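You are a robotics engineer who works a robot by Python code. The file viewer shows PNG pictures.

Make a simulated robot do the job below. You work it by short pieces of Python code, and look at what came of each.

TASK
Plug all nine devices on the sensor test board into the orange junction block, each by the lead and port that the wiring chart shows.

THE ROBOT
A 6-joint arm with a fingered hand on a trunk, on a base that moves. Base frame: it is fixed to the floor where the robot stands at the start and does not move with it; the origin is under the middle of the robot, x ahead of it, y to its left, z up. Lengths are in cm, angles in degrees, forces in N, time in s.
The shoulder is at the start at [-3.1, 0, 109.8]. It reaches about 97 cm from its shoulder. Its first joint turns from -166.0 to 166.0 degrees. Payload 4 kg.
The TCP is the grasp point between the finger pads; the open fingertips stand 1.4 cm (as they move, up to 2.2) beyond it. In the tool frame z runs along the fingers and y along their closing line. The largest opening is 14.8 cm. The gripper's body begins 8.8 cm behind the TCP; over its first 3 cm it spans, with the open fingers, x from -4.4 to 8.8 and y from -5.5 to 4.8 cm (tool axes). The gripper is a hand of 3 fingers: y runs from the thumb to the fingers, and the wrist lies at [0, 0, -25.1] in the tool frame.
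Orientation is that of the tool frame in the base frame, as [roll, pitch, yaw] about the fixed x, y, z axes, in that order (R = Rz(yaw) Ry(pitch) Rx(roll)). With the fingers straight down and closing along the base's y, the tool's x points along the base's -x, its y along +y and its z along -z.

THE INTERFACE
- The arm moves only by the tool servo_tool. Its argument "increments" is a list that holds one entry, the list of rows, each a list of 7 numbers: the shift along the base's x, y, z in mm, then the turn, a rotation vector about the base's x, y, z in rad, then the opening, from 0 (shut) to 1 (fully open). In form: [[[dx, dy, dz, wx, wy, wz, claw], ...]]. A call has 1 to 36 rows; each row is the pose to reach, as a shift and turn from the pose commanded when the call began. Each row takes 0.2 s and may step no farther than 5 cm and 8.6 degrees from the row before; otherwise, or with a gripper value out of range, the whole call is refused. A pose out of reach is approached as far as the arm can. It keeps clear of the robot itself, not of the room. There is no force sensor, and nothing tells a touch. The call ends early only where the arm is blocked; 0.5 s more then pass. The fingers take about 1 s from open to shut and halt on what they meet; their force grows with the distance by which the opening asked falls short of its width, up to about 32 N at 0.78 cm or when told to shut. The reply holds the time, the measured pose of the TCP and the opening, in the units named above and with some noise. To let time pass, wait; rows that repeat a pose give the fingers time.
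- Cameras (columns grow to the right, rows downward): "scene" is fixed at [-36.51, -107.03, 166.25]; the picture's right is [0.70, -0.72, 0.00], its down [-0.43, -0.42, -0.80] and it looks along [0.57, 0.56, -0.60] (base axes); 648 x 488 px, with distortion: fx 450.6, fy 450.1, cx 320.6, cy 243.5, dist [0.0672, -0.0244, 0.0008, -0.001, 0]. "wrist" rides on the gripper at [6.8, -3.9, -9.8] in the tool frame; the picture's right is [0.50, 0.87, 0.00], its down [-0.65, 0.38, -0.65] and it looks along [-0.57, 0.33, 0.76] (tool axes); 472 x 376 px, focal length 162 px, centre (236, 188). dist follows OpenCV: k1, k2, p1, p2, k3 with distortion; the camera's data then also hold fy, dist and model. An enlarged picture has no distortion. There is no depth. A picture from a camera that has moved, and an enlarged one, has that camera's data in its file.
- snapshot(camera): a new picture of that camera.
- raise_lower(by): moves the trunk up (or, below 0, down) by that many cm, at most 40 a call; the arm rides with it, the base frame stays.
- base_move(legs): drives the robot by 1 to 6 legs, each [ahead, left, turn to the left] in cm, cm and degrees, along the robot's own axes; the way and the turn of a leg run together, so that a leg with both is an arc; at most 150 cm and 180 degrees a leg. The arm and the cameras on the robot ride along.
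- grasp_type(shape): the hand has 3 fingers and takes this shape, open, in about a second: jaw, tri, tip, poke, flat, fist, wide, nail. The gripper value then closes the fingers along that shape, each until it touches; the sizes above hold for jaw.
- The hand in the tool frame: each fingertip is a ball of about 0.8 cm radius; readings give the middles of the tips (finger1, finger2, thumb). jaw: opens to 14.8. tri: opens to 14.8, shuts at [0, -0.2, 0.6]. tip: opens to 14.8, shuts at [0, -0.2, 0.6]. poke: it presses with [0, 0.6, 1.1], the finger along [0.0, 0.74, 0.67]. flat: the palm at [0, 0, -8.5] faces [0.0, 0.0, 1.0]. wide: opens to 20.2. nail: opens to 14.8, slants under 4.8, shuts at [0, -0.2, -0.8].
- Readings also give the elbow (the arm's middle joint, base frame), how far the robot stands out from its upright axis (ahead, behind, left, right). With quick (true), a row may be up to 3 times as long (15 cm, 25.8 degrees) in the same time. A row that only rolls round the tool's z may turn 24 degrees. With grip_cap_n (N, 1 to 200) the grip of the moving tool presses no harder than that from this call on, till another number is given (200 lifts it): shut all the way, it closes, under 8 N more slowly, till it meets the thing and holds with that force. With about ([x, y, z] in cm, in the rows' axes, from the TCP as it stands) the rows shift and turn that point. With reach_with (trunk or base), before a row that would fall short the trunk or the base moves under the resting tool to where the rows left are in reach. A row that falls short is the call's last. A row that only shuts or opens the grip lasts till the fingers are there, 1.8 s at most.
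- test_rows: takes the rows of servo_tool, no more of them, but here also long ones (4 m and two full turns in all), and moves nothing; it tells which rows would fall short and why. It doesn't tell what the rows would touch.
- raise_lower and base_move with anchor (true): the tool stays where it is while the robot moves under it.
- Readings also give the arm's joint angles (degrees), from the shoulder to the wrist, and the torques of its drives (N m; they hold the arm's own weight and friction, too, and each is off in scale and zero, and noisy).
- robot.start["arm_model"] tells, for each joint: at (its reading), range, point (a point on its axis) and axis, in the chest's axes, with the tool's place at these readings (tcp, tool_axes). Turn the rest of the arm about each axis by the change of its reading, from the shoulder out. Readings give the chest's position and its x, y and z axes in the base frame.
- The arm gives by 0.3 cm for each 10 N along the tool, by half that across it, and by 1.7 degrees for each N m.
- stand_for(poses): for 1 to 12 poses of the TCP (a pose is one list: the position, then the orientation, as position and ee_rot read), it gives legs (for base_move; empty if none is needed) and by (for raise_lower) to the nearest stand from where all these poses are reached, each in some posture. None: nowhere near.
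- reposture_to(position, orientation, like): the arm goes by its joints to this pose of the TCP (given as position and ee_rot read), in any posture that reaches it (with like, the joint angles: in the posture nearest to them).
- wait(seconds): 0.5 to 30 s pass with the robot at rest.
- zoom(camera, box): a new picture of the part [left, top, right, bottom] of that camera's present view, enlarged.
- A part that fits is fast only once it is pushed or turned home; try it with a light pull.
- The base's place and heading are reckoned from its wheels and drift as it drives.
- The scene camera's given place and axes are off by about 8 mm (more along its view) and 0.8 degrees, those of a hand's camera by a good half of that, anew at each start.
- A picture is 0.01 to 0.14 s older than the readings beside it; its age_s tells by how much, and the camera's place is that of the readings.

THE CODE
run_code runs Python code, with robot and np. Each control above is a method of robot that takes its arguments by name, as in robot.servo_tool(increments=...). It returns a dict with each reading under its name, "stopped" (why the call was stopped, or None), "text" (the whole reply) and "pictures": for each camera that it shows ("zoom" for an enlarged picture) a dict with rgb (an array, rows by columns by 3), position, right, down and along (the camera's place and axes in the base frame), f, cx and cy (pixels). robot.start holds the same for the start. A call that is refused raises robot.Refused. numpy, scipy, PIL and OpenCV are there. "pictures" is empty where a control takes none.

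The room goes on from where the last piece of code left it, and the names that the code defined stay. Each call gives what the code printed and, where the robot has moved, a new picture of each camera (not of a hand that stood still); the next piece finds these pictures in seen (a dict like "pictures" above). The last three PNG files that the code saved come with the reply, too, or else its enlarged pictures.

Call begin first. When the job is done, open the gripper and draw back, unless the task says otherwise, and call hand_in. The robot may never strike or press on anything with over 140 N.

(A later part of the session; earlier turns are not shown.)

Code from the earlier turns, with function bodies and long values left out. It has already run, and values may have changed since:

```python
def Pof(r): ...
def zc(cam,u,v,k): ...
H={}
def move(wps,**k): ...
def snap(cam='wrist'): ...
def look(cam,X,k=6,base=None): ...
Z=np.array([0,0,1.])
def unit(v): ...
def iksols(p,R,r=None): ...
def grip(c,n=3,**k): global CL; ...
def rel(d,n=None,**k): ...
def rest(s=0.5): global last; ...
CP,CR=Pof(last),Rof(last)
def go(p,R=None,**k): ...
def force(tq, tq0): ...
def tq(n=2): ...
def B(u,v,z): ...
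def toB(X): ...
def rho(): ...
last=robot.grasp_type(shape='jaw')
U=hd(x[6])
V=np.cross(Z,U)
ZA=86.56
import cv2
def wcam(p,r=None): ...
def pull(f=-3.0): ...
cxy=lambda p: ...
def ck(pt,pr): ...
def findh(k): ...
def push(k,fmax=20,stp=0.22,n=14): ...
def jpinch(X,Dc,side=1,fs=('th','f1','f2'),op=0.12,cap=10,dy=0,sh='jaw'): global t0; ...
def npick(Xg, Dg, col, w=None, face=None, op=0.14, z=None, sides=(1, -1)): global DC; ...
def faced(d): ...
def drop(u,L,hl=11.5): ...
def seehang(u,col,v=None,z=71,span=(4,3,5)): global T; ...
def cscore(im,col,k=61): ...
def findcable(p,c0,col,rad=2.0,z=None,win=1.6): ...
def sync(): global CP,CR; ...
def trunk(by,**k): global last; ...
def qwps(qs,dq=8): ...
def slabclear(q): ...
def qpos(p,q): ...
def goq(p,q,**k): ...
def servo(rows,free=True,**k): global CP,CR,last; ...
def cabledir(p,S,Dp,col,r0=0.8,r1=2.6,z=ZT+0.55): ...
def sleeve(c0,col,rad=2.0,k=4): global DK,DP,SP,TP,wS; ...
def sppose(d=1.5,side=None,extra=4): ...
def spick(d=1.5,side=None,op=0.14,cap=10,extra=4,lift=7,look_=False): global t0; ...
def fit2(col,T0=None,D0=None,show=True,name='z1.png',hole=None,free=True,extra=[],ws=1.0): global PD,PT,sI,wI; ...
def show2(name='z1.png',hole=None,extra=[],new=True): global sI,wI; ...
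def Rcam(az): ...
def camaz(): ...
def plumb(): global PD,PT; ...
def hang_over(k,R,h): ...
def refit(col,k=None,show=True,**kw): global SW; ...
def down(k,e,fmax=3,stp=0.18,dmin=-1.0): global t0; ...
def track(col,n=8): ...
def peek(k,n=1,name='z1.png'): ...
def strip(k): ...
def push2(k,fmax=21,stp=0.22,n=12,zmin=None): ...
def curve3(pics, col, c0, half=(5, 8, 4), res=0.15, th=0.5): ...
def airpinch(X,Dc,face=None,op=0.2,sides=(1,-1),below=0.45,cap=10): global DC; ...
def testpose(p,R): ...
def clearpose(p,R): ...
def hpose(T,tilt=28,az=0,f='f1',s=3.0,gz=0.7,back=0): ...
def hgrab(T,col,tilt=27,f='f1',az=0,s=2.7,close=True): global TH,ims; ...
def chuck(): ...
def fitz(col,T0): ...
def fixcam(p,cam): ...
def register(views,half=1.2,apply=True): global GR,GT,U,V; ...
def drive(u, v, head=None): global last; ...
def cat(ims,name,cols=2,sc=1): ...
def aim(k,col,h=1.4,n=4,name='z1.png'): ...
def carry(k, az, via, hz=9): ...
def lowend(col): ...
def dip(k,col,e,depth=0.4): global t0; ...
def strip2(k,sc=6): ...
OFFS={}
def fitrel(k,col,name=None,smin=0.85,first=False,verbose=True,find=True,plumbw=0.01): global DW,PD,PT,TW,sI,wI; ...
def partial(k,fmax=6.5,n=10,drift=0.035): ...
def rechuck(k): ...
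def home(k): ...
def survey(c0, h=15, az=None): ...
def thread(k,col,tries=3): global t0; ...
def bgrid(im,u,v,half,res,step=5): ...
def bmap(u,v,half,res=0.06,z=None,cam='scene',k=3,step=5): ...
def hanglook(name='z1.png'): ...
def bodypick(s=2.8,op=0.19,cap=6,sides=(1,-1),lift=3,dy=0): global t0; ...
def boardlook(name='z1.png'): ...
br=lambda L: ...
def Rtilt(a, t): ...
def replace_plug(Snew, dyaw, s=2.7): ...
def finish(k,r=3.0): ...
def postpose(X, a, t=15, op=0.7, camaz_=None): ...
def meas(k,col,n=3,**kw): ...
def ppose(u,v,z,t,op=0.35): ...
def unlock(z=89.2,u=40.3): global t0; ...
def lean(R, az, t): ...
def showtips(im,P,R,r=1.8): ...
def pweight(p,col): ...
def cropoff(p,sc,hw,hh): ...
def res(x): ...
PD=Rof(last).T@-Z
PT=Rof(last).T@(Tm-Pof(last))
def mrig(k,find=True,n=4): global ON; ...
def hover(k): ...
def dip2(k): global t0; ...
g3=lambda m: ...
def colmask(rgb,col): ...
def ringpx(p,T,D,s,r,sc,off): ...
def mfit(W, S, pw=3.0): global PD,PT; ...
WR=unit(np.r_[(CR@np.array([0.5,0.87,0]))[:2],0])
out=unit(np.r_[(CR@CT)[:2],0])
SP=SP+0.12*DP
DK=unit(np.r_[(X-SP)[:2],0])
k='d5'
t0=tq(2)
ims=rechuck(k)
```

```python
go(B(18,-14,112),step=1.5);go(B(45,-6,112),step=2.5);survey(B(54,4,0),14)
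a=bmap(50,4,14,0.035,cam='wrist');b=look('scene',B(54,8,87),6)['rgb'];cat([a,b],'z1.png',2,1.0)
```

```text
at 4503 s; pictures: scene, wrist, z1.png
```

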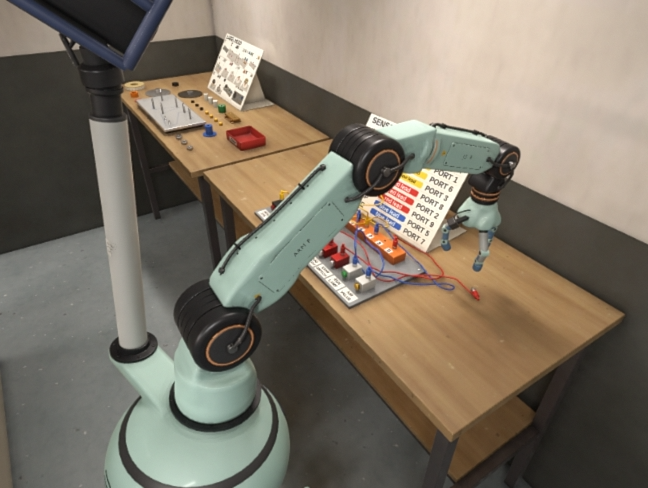

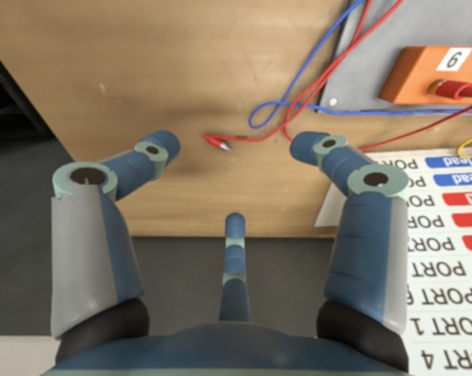

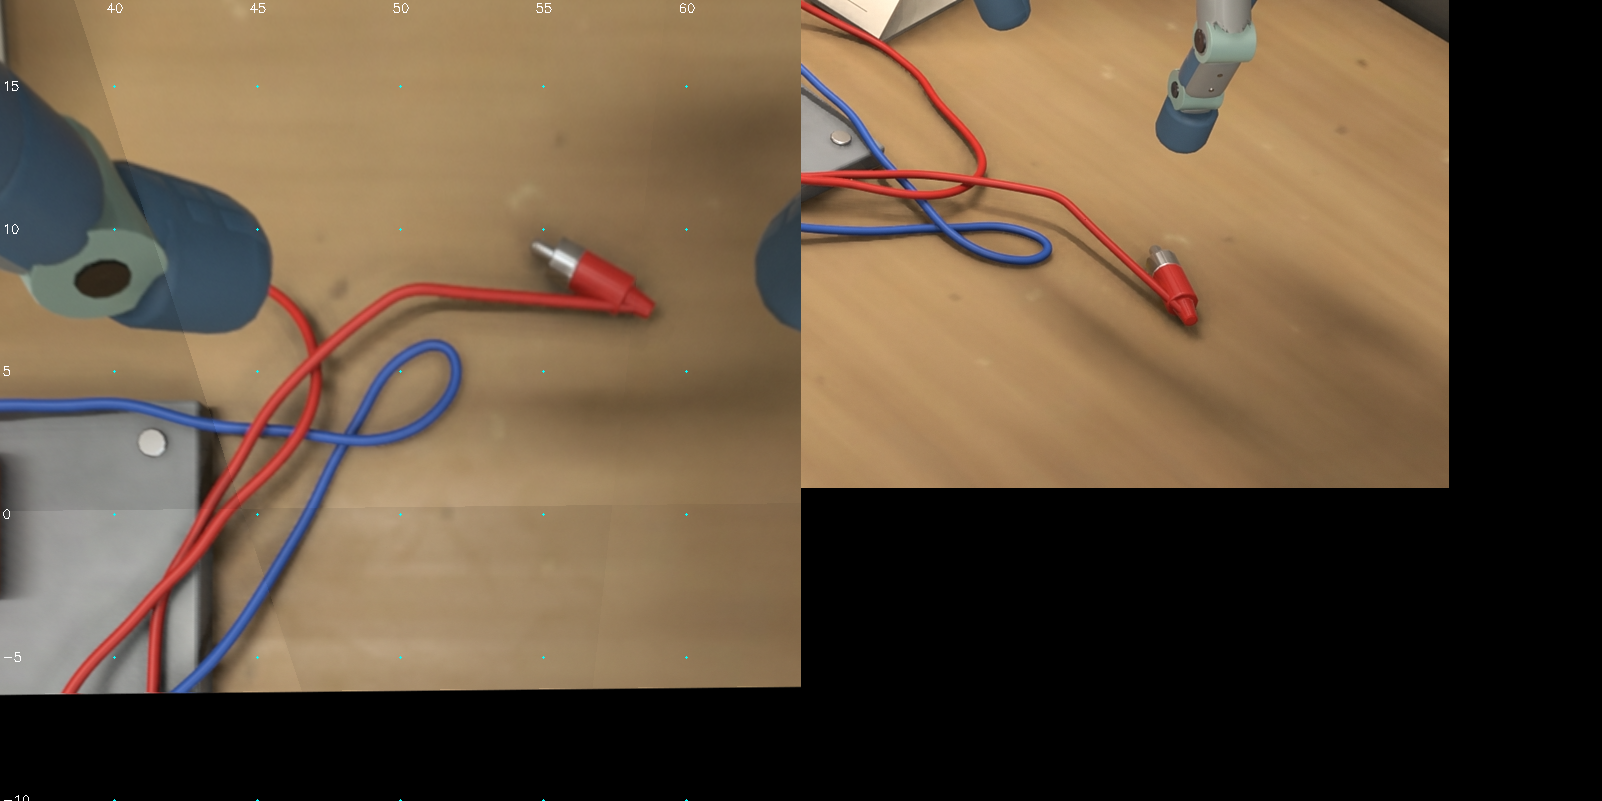

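```python
c0=B(53,8,87);w=wcam(look('wrist',c0,3.5));s=look('scene',c0,6)
C3=curve3([w,s],'r',c0,half=(7,3,2),res=0.12);print(np.array(sorted([toB(x).tolist() for x in C3])).round(1))
C3b=curve3([w,s],'b',B(50,4.5,87),half=(3,2.5,2),res=0.12);print(np.array(sorted([toB(x).tolist() for x in C3b])).round(1))
cat([look('wrist',B(56.5,8,86.5),6)['rgb']],'z1.png',1,2)
```

```text
[[46.4  6.9 86.8]
 [46.4  6.9 86.1]
 [46.7  5.2 86.2]
 [46.9  6.1 86.5]
 [47.   6.1 87.5]
 [47.2  5.3 87.1]
 [47.6  5.3 88. ]
 [47.6  5.7 87.2]
 [47.7  5.1 88.8]
 [48.4  5.9 87.4]
 [48.9  6.5 87.3]
 [49.3  6.4 87.7]
 [49.7  7.  87.4]
 [50.2  6.9 87.7]
 [50.8  7.3 87.4]
 [51.3  7.  87.8]
 [51.4  7.6 87. ]
 [51.8  7.2 87.4]
 [52.3  6.8 87.9]
 [52.4  7.5 86.9]
 [52.9  7.1 87.4]
 [53.5  7.5 86.8]
 [53.5  6.9 87.6]
 [54.1  7.1 87.2]
 [54.6  7.5 86.6]
 [54.7  6.8 87.6]
 [55.2  7.1 87.1]
 [55.7  7.5 86.5]
 [56.   6.8 87.4]
 [56.4  7.4 87. ]
 [56.4  8.1 86.3]
 [56.7  8.1 87. ]
 [56.8  8.8 86.2]
 [57.   7.  87.9]
 [57.2  7.4 86.5]
 [57.4  6.4 88.5]
 [57.5  8.1 86.4]
 [57.6  7.6 87.5]
 [57.6  7.  87.2]
 [57.8  6.9 88.3]
 [58.   7.4 86.3]
 [58.1  6.2 88.7]
 [58.1  7.4 86.9]
 [58.2  6.6 87.7]
 [58.5  7.  86.8]]
[[47.4  2.6 86.5]
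 [47.7  2.7 86.1]
 [48.   2.3 86.2]
 [48.3  2.3 86.7]
 [48.5  2.9 86.2]
 [48.9  4.  86.1]
 [49.3  2.5 86.6]
 [49.5  4.9 86.1]
 [49.9  2.4 87.5]
 [50.1  2.9 86.2]
 [50.2  5.6 86.1]
 [50.7  2.5 88.1]
 [50.8  3.2 86.2]
 [51.2  5.8 86.2]
 [51.3  3.7 86.1]
 [51.4  2.9 88.4]
 [51.9  4.5 86.2]
 [51.9  3.7 88.1]
 [51.9  5.2 86.5]
 [52.1  4.4 87.5]]
at 4503 s; pictures: z1.png
```

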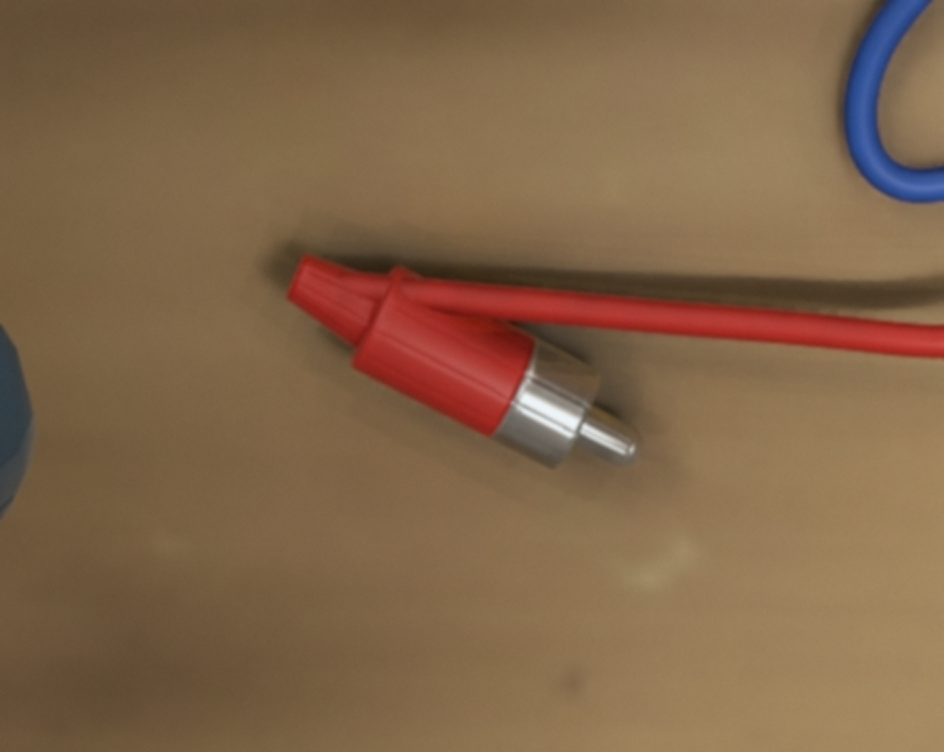

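```python
X=B(52.4,7.25,87.25);airpinch(X,unit(U-0.02*V),face=unit(U-1.0*V),op=0.14)
rel([0,0,2],n=3,free=False);rel([0,0,6],n=6,free=False);rest(2);print(rho(),camaz())
a=look('scene',CP+2*U-2*Z,6)['rgb'];b=snap()['rgb'];cat([a,b],'z1.png',2,1.4)
```

```text
(np.float64(60.901825475554496), 1, 'f2', np.float64(-43.8542371618249))
air pinch [0.67 0.97 0.74]
[0.67 0.97 0.74] 165.5101842235288
at 4513 s; pictures: scene, wrist, z1.png
```

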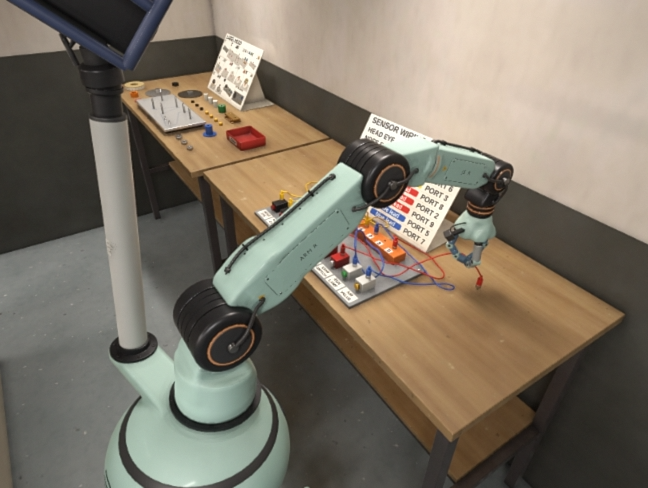

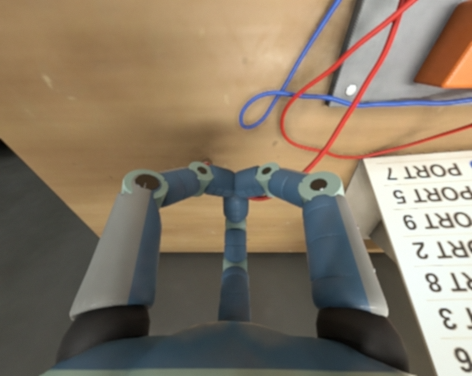

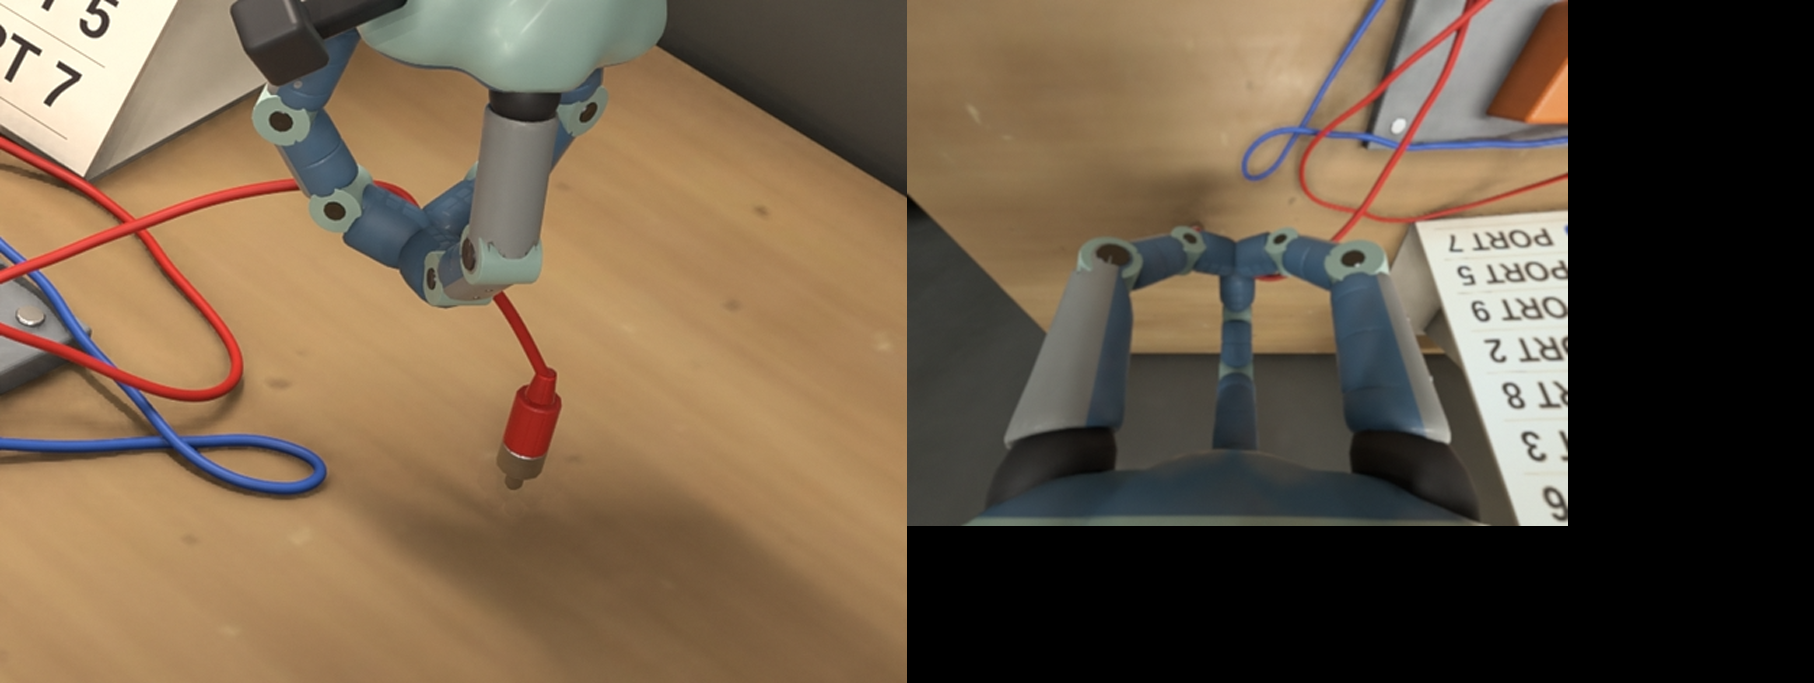

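```python
Rs=CR.copy();go(B(58.5,-1,95),Rs,step=0.8,free=False);rest(2)
move([(B(58,-1,93.3),Rs),(B(55.5,-1,91.5),Rs),(B(53.5,-1,89),Rs),(B(52.5,-1,87.2),Rs)],step=0.5,free=False);rest(1)
a=look('scene',B(52,0,88),4)['rgb'];b=snap()['rgb'];cat([a,b],'z1.png',2,1.4)
```

```text
at 4524 s; pictures: scene, wrist, z1.png
```

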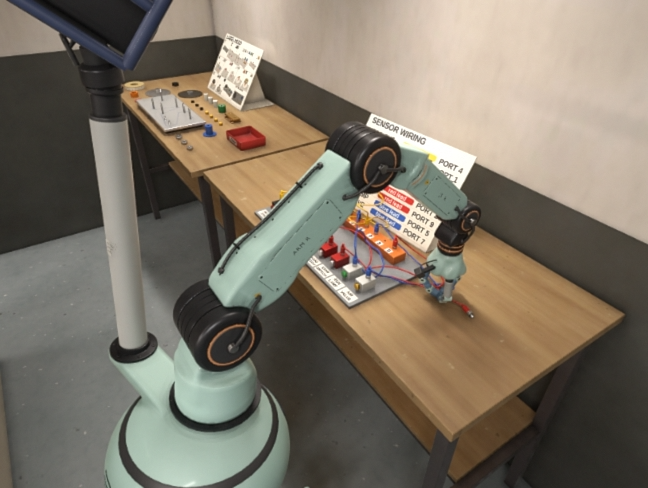

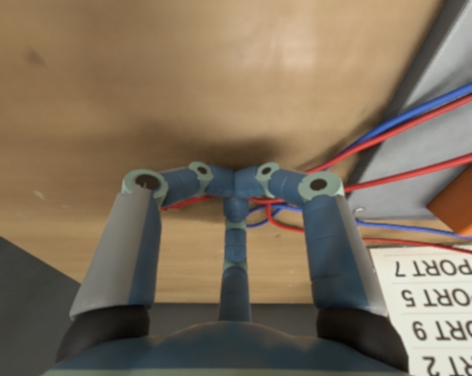

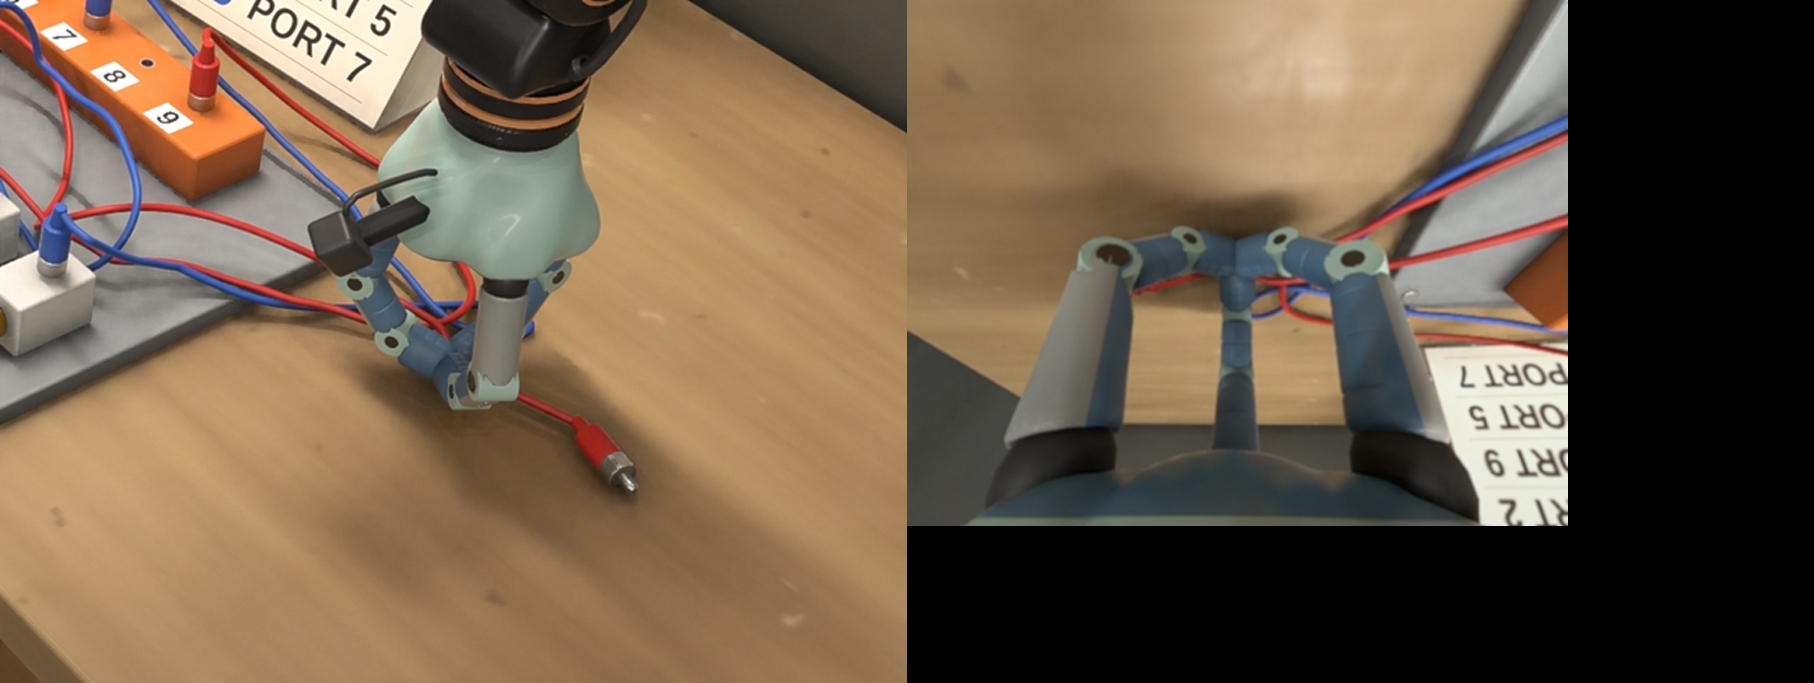

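```python
go(B(52.5,-1,86.7),Rs,step=0.3,free=False);grip(0.15,n=3);rel([0,0,3],n=3,free=False);rel([0,0,6],n=3);rest()
survey(B(58,-1,0),13)
a=bmap(54,0,14,0.035,cam='wrist');b=look('scene',B(45,-2,88),3.2)['rgb'];cat([a,b],'z1.png',2,1.0)
```

```text
at 4531 s; pictures: scene, wrist, z1.png
```

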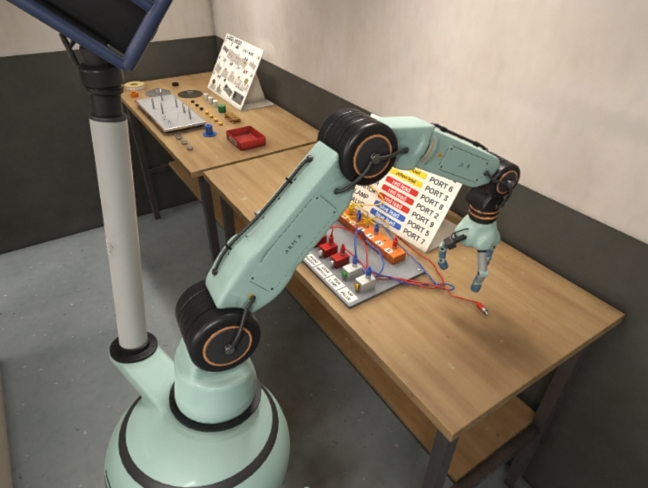

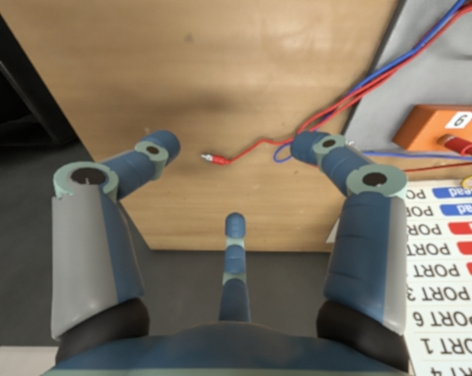

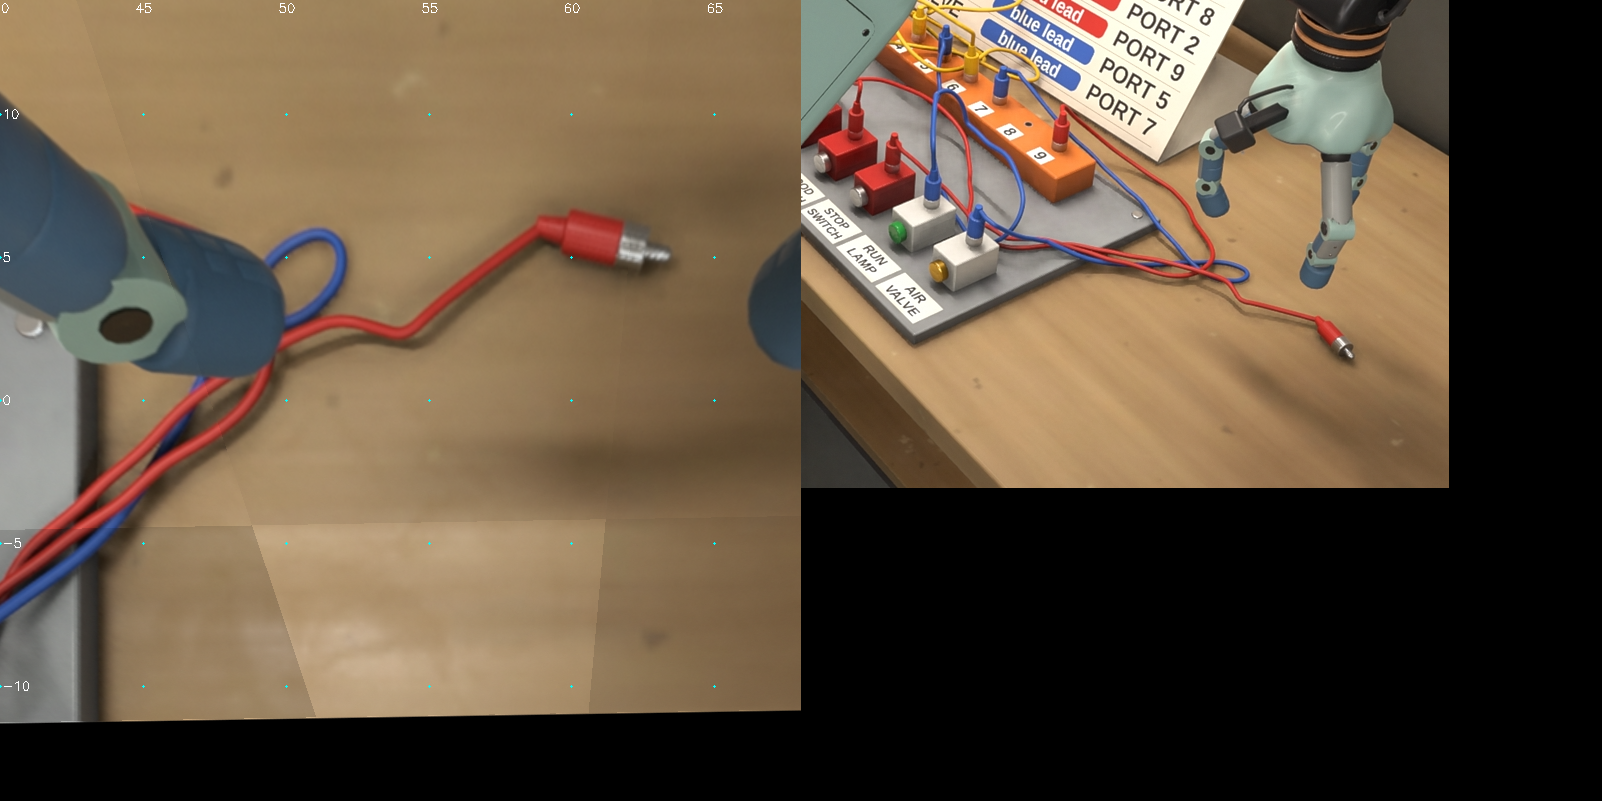

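```python
survey(B(59,2,0),13);im=sleeve(B(61,5.6,0),'r');cat([im],'z2.png',1,1.3)
bodypick(lift=1.0,dy=75);c1=replace_plug(B(56,8.2,ZA),75)
survey(B(57,5,0),13);a=bmap(56,6,10,0.03,cam='wrist');cat([a],'z1.png',1,1.0)
```

```text
plug tip [ 51.33 -80.82  86.56] dir -116 fit 0.95 cable dir 112 score 0.83 bend -48
bodypick f2 z 85.95 F 3.0 [1.38 1.83 1.76] [1.23 1.69 1.55]
at 4555 s; pictures: scene, wrist, z2.png, z1.png
```

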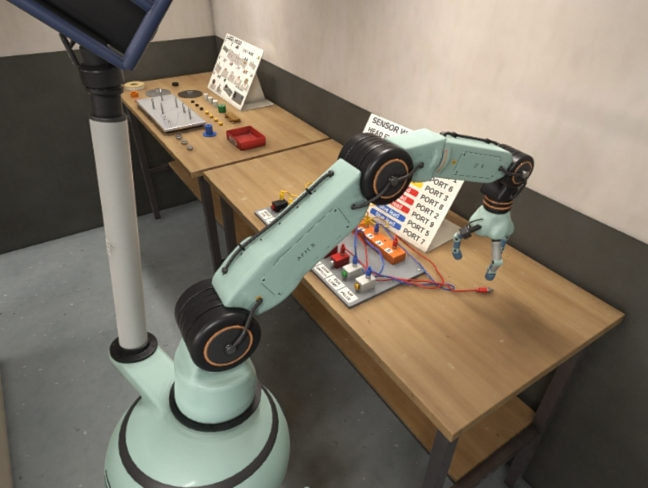

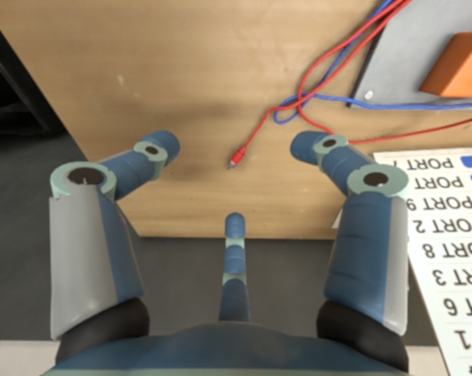

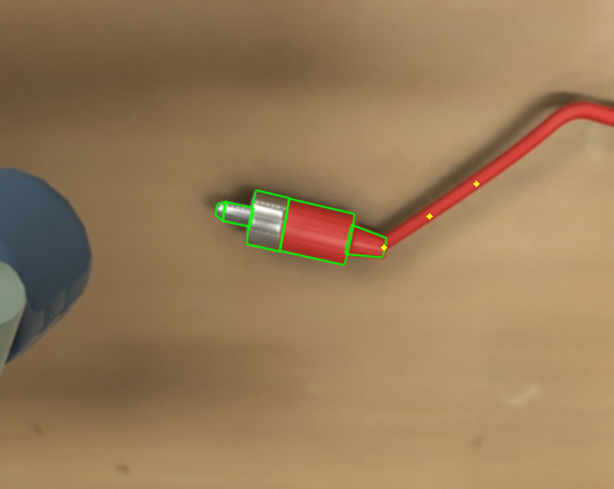

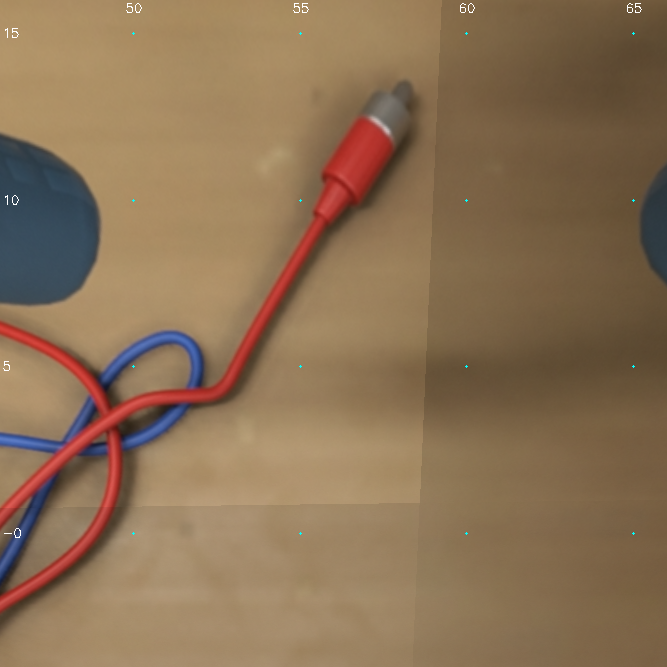

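```python
im=sleeve(B(57,11.4,0),'r');print(toB(SP))
ims=[]
for side,ex in ((-1,4),(-1,8),(1,4)):
    P,R,ff=sppose(1.5,side,ex);print(side,ff,iksols(P,R),iksols(P+7*Z,R),toB(P));ims.append(showtips(im.copy(),P,R))
cat(ims,'z1.png',3,1.3)
c0=B(54.5,7.5,87);w=wcam(look('wrist',c0,3.5));s=look('scene',c0,6)
C3=curve3([w,s],'r',c0,half=(2.5,3.5,2),res=0.1);print(np.array(sorted([toB(x).tolist() for x in C3])).round(1))
```

```text
plug tip [ 60.76 -77.61  86.56] dir -47 fit 0.94 cable dir 138 score 0.83 bend -5
[55.64  9.27 86.56]
-1 f1 [ 15.18  52.75   0.    57.11   2.64  61.54 171.9 ] [ 15.43  47.84   0.    54.91   2.53  68.65 171.99] [54.64  8.09 86.11]
-1 f1 [ 15.17  52.72   0.    57.17   2.64  61.52 167.9 ] [ 15.42  47.81   0.    54.97   2.53  68.62 167.99] [54.63  8.07 86.11]
1 th [ 15.64  52.24   0.    58.19   2.74  60.99 119.37] [ 15.9   47.29   0.    56.04   2.62  68.1  119.46] [55.17  7.8  86.11]
[[52.4  4.2 86.4]
 [53.   4.9 86.3]
 [53.2  4.6 86.8]
 [53.5  5.7 86.3]
 [53.7  5.5 86.8]
 [54.   6.6 86.3]
 [54.3  6.5 86.8]
 [54.5  7.3 86.5]
 [54.8  8.  86.3]
 [55.1  8.2 86.6]
 [55.3  8.8 86.4]
 [55.8  9.5 86.5]
 [56.   8.9 87.2]
 [56.1 10.5 86.2]
 [56.4 10.4 86.9]
 [56.6  9.6 87.3]
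 [56.7 10.7 86.2]
 [56.8 10.1 86.6]
 [56.8  9.2 88.2]
 [56.9 10.2 87.5]
 [56.9 10.9 86.8]]
at 4555 s; pictures: z1.png
```

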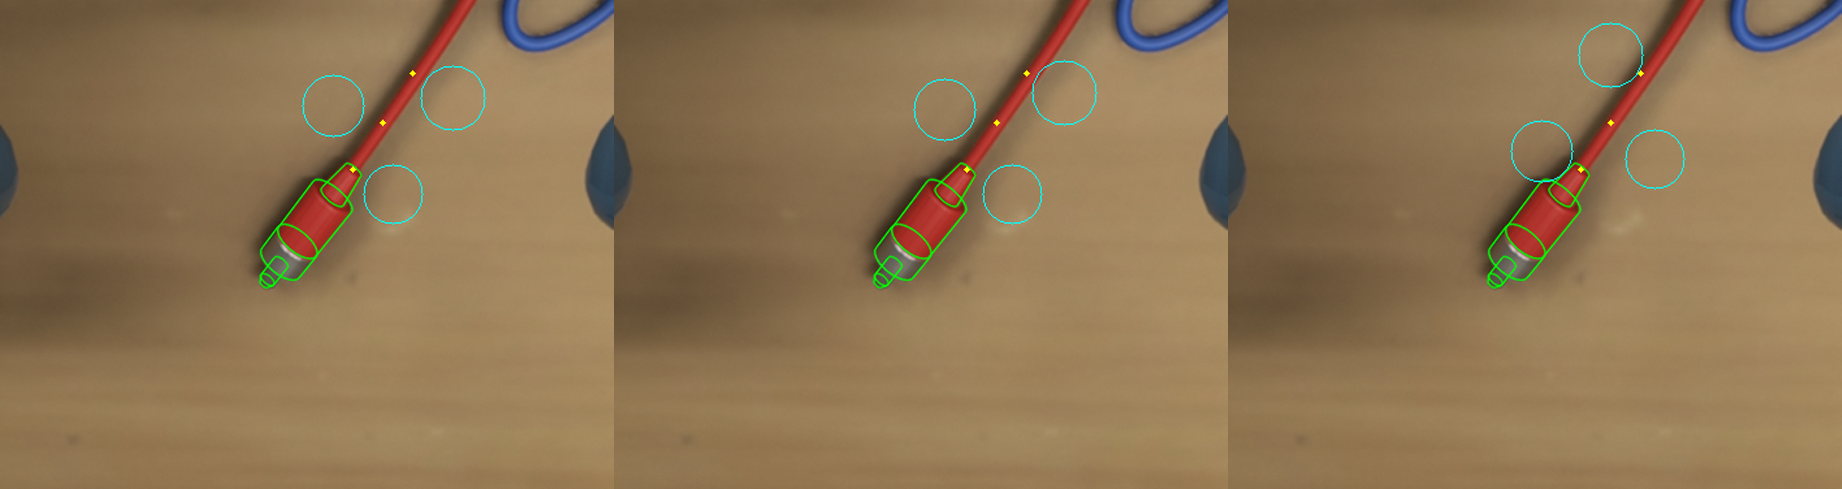

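```python
X,Dc,sd=findcable(wS,SP+2.6*DK,'r',z=86.48,win=1.3);DK=unit(np.r_[(X-SP)[:2],0]);print(np.degrees(np.arctan2(DK[1],DK[0])))
spick(1.55,1,extra=4,lift=7);hanglook()
```

```text
136.70454563135547
spick th z 85.85 F 3.8 [1.11 1.13 0.94] [0.8  0.92 0.77] 0.02 [15.8, 47.2, 0.0, 56.7, 2.6, 67.3, 120.8]
at 4575 s; pictures: scene, wrist, z1.png
```

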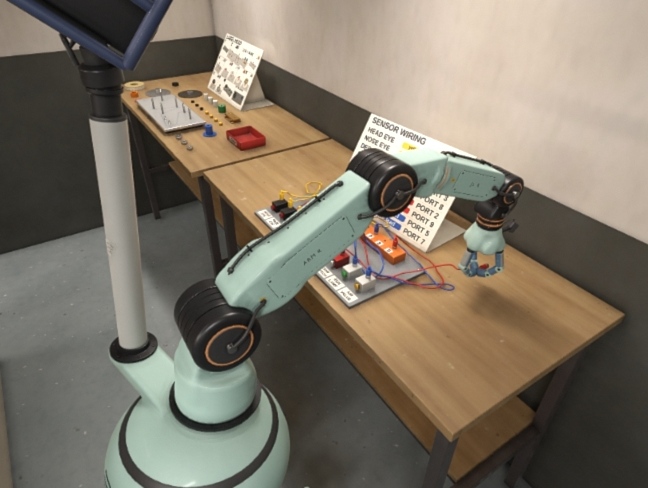

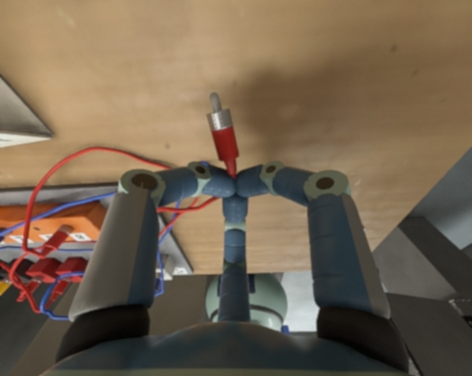

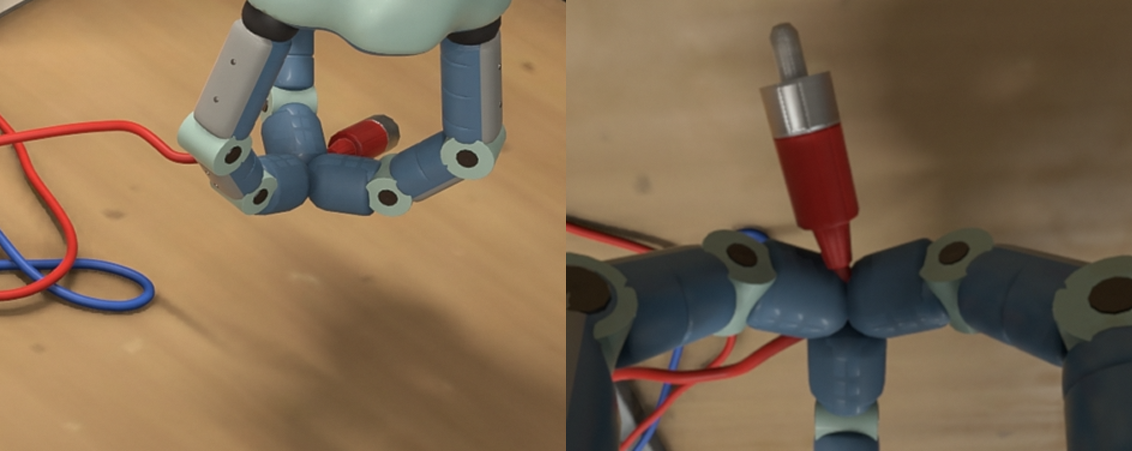

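```python
a0=camaz();d=(77-a0+180)%360-180;p0=CP.copy();p1=B(45,-0.9,96)
move([(p0+(p1-p0)*s,Rcam(a0+d*s)) for s in (0.25,0.5,0.75,1)],step=1.4,astep=6)
go(B(41,-0.9,93),step=0.8);go(B(40.6,-0.9,91.2),step=0.5);rest();t0=tq(2)
a=look('scene',B(38,-1,91),6)['rgb'];b=zc('wrist',236,140,2.2)['rgb'];cat([a,b],'z1.png',2,1.4);print(rho())
```

```text
[0.94 0.87 0.77]
at 4585 s; pictures: scene, wrist, z1.png
```

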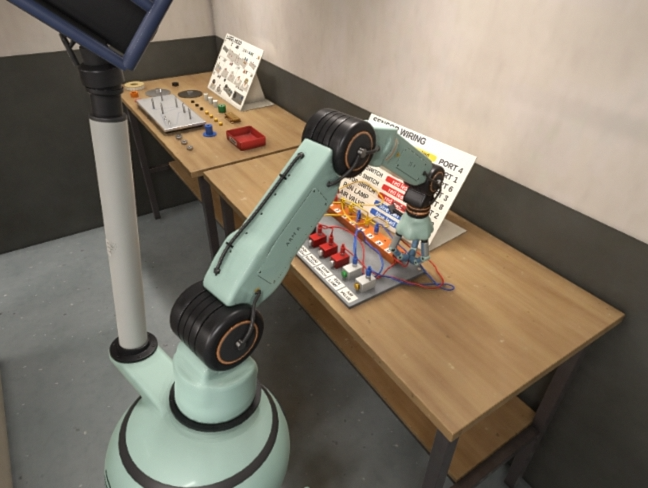

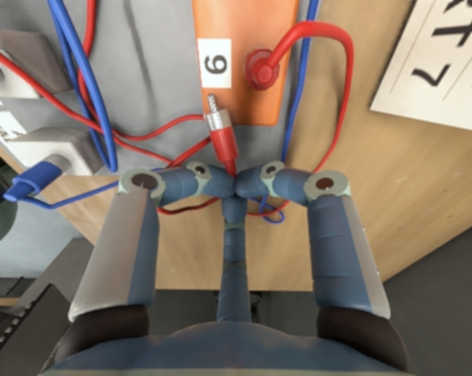

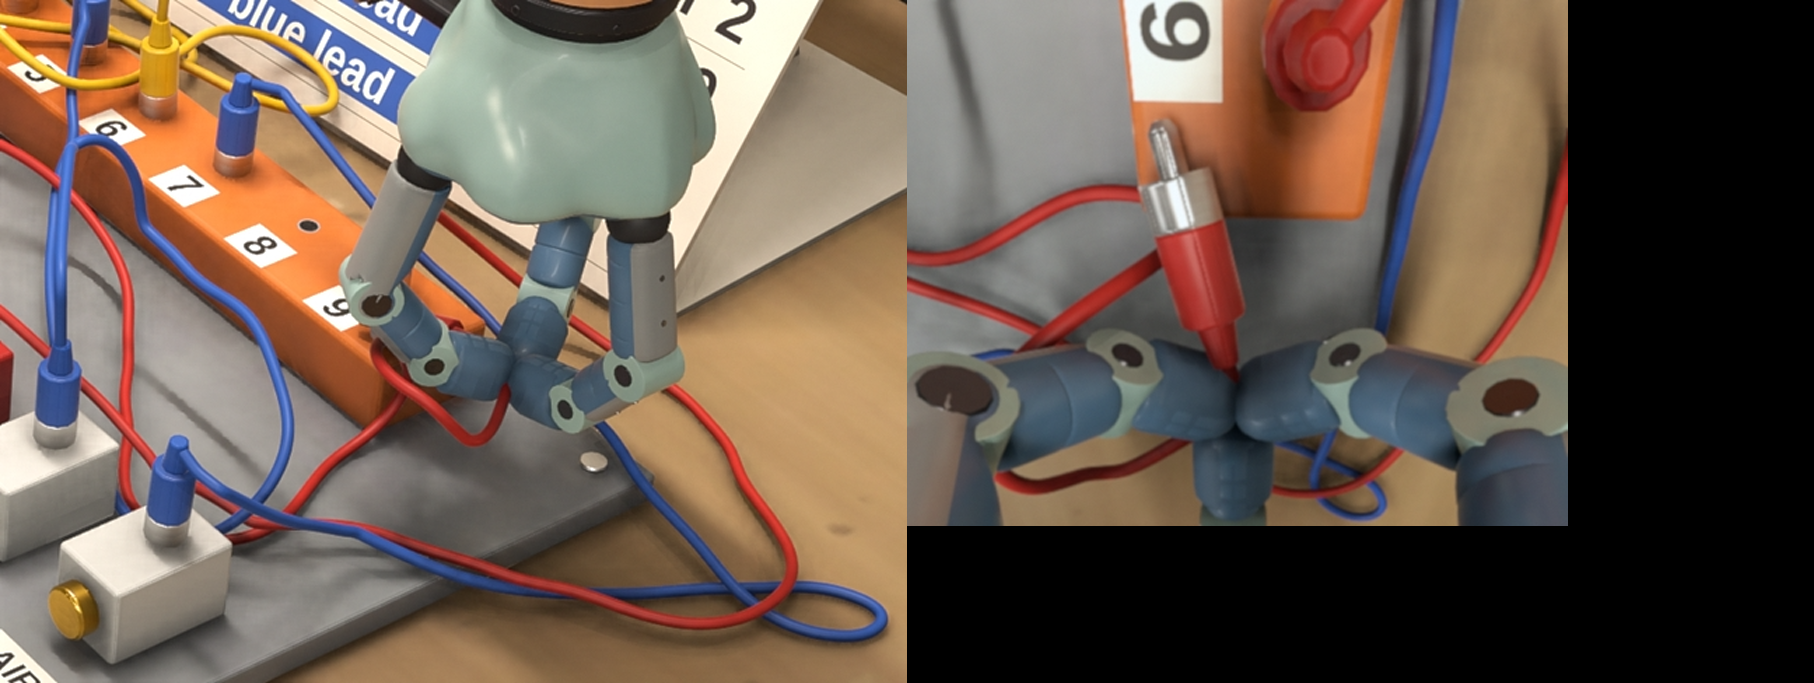

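```python
go(B(40.5,-0.1,90.7),step=0.4,free=False);rest();t0=tq(2);w0=zc('wrist',236,140,3)['rgb']
for i in range(3):
    rel([0,0,-0.5],free=False);F=force(tq(1),t0);print(F)
    if F[2]>5: break
w1=zc('wrist',236,140,3)['rgb'];go(B(41.5,-0.2,93),step=0.8,free=False);go(B(44,-0.3,97),step=1.0,free=False);rest(1)
cat([w0,w1,zc('wrist',236,140,3)['rgb']],'z1.png',3,1.2);cat([look('scene',B(38,-3,92),4)['rgb']],'z2.png',1,1.5)
```

```text
[ 0.08  0.   -0.99]
[-0.16 -0.02 -0.28]
[-0.02  0.18  0.33]
at 4596 s; pictures: scene, wrist, z1.png, z2.png
```

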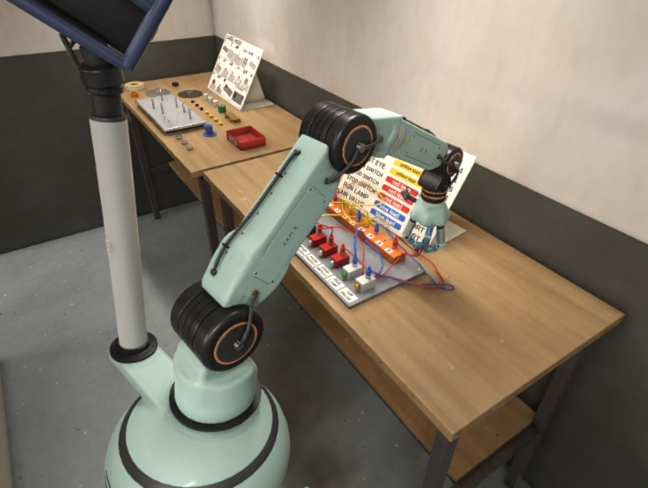

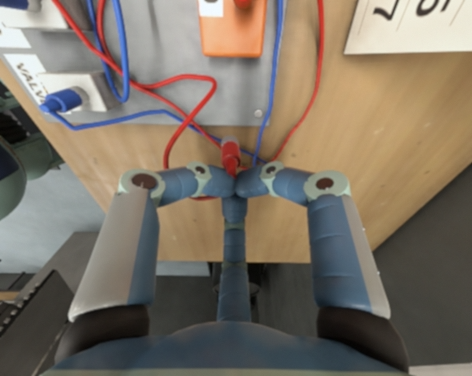

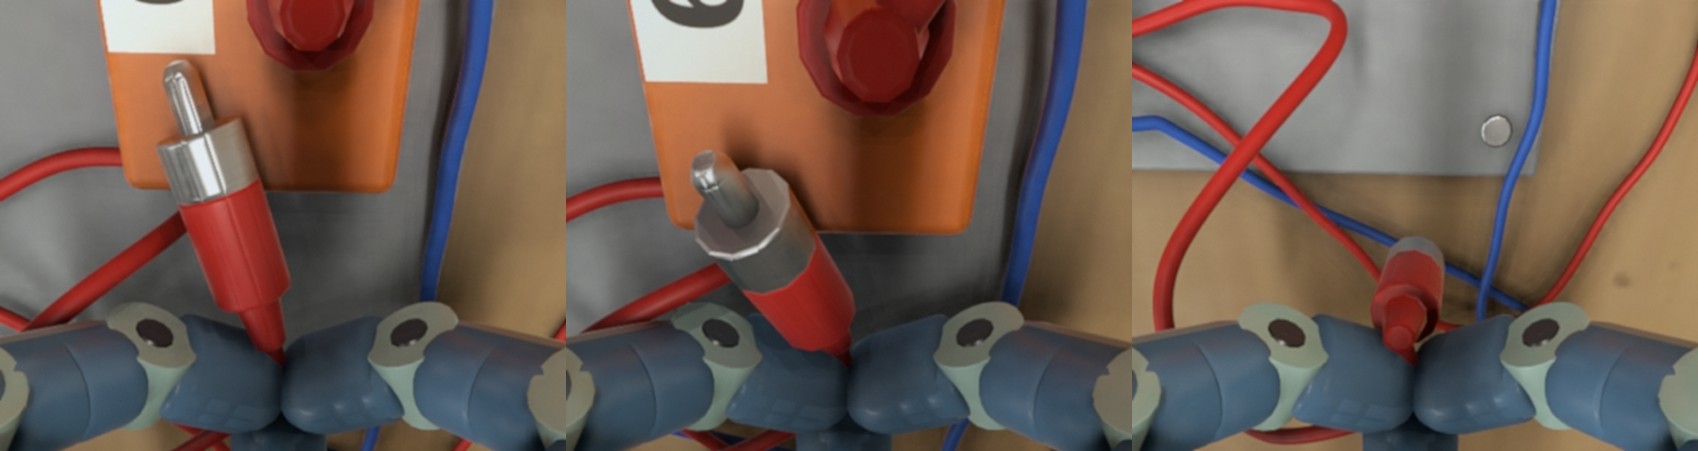

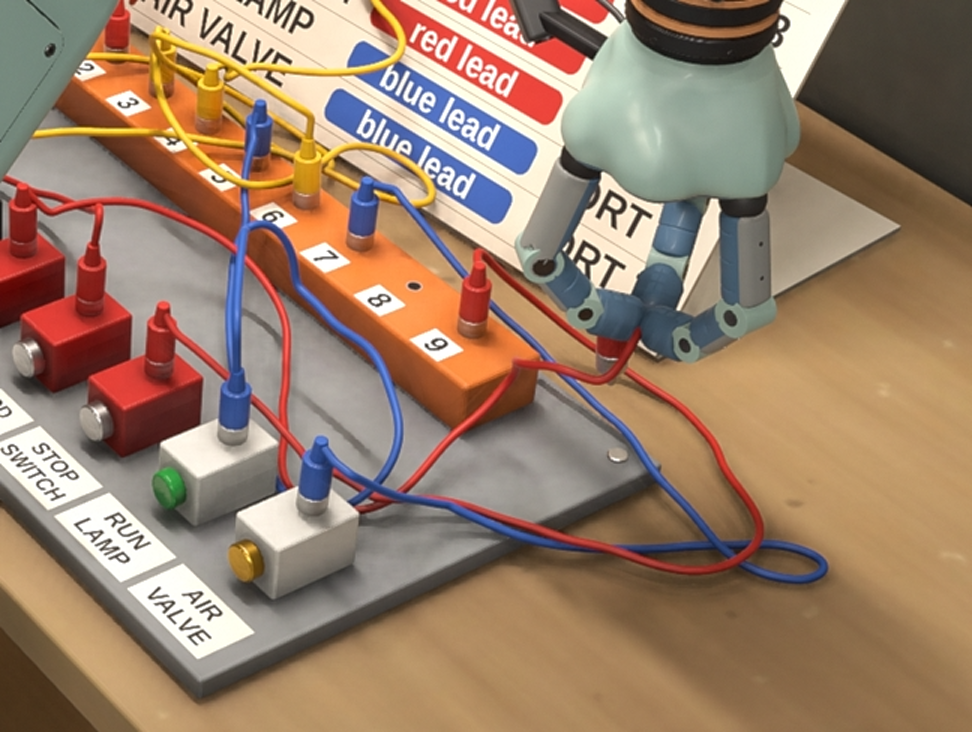

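```python
k='p8';SW=np.array([1.25,-0.85,-0.5]);R=Rcam(107)
move([(B(44,0,100),Rcam(92)),(B(41,1,101),R),(B(35,1,101),R),(hang_over(k,R,5),R)],step=1.0,astep=5);rest(1)
a=look('scene',B(32,-3,93),4.5)['rgb'];b=snap()['rgb'];cat([a,b],'z1.png',2,1.4);print(rho())
```

```text
[0.84 0.87 0.77]
at 4606 s; pictures: scene, wrist, z1.png
```

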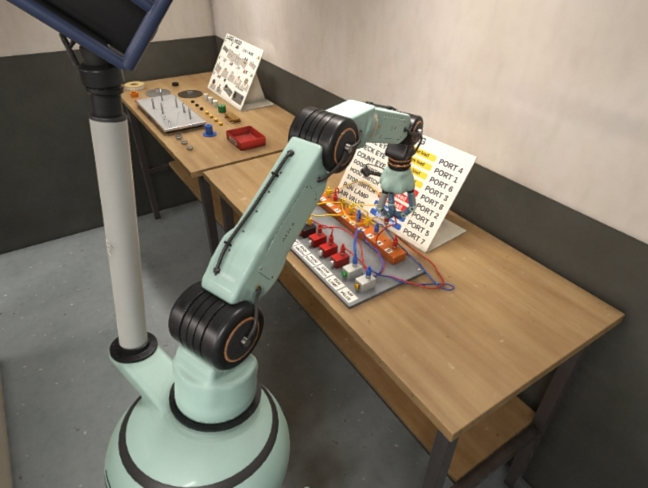

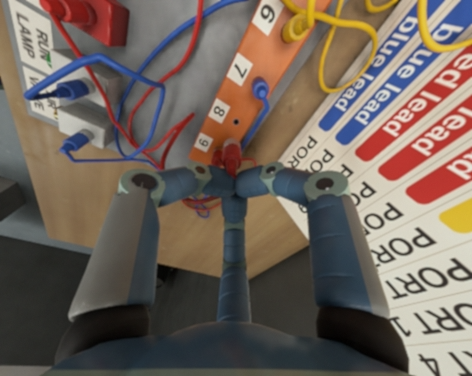

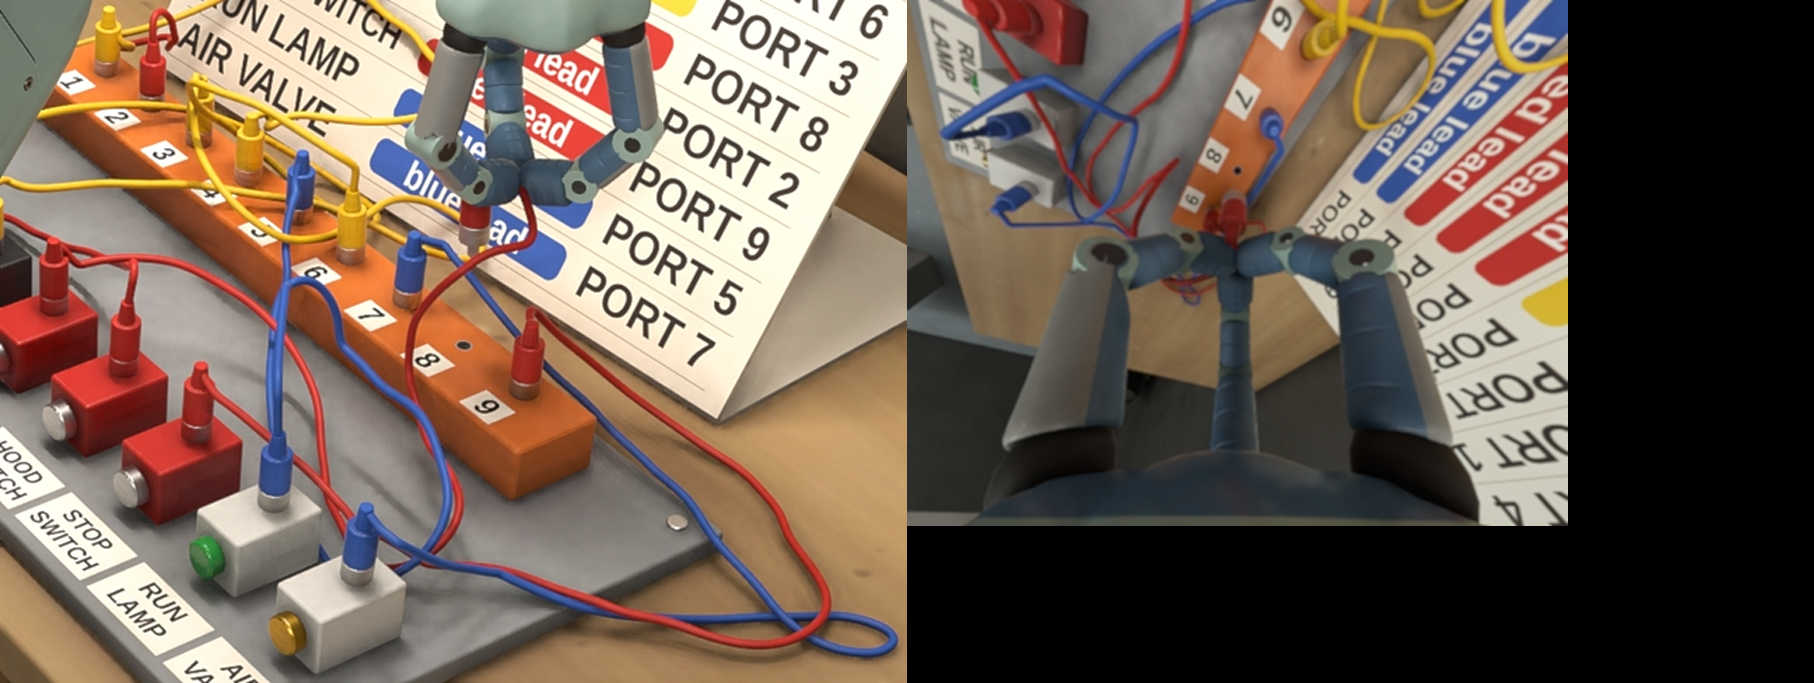

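```python
go(hang_over(k,R,1.8),R,step=0.4);rest(5);plumb()
OFFS.pop((k,'w'),None);OFFS.pop((k,'s'),None)
e=meas(k,'r',first=True,plumbw=0.05);print(e,PT,PD,PT-4.7*PD,OFFS.get((k,'w')),OFFS.get((k,'s')),rho());show2('z1.png',H[k],[],False)
a=look('scene',B(31,-2,93),6)['rgb'];b=snap()['rgb'];cat([a,b],'z2.png',2,1.4)
```

```text
tip-hole U -0.11 V -0.10 z 1.94 sd 0.01 lean [-0.8 -0.7]
[-0.08  0.13  1.94] [ 1.28 -1.1   4.11] [ 0.01 -0.01  1.  ] [ 1.21 -1.07 -0.59] [array([ 0.14, -0.14,  0.  ]), array([ 0.14, -0.14,  0.  ]), array([ 0.14, -0.14,  0.  ])] [array([0.04, 0.  , 0.  ]), array([0.04, 0.  , 0.  ]), array([0.04, 0.  , 0.  ])] [0.84 0.87 0.77]
at 4616 s; pictures: scene, wrist, z1.png, z2.png
```

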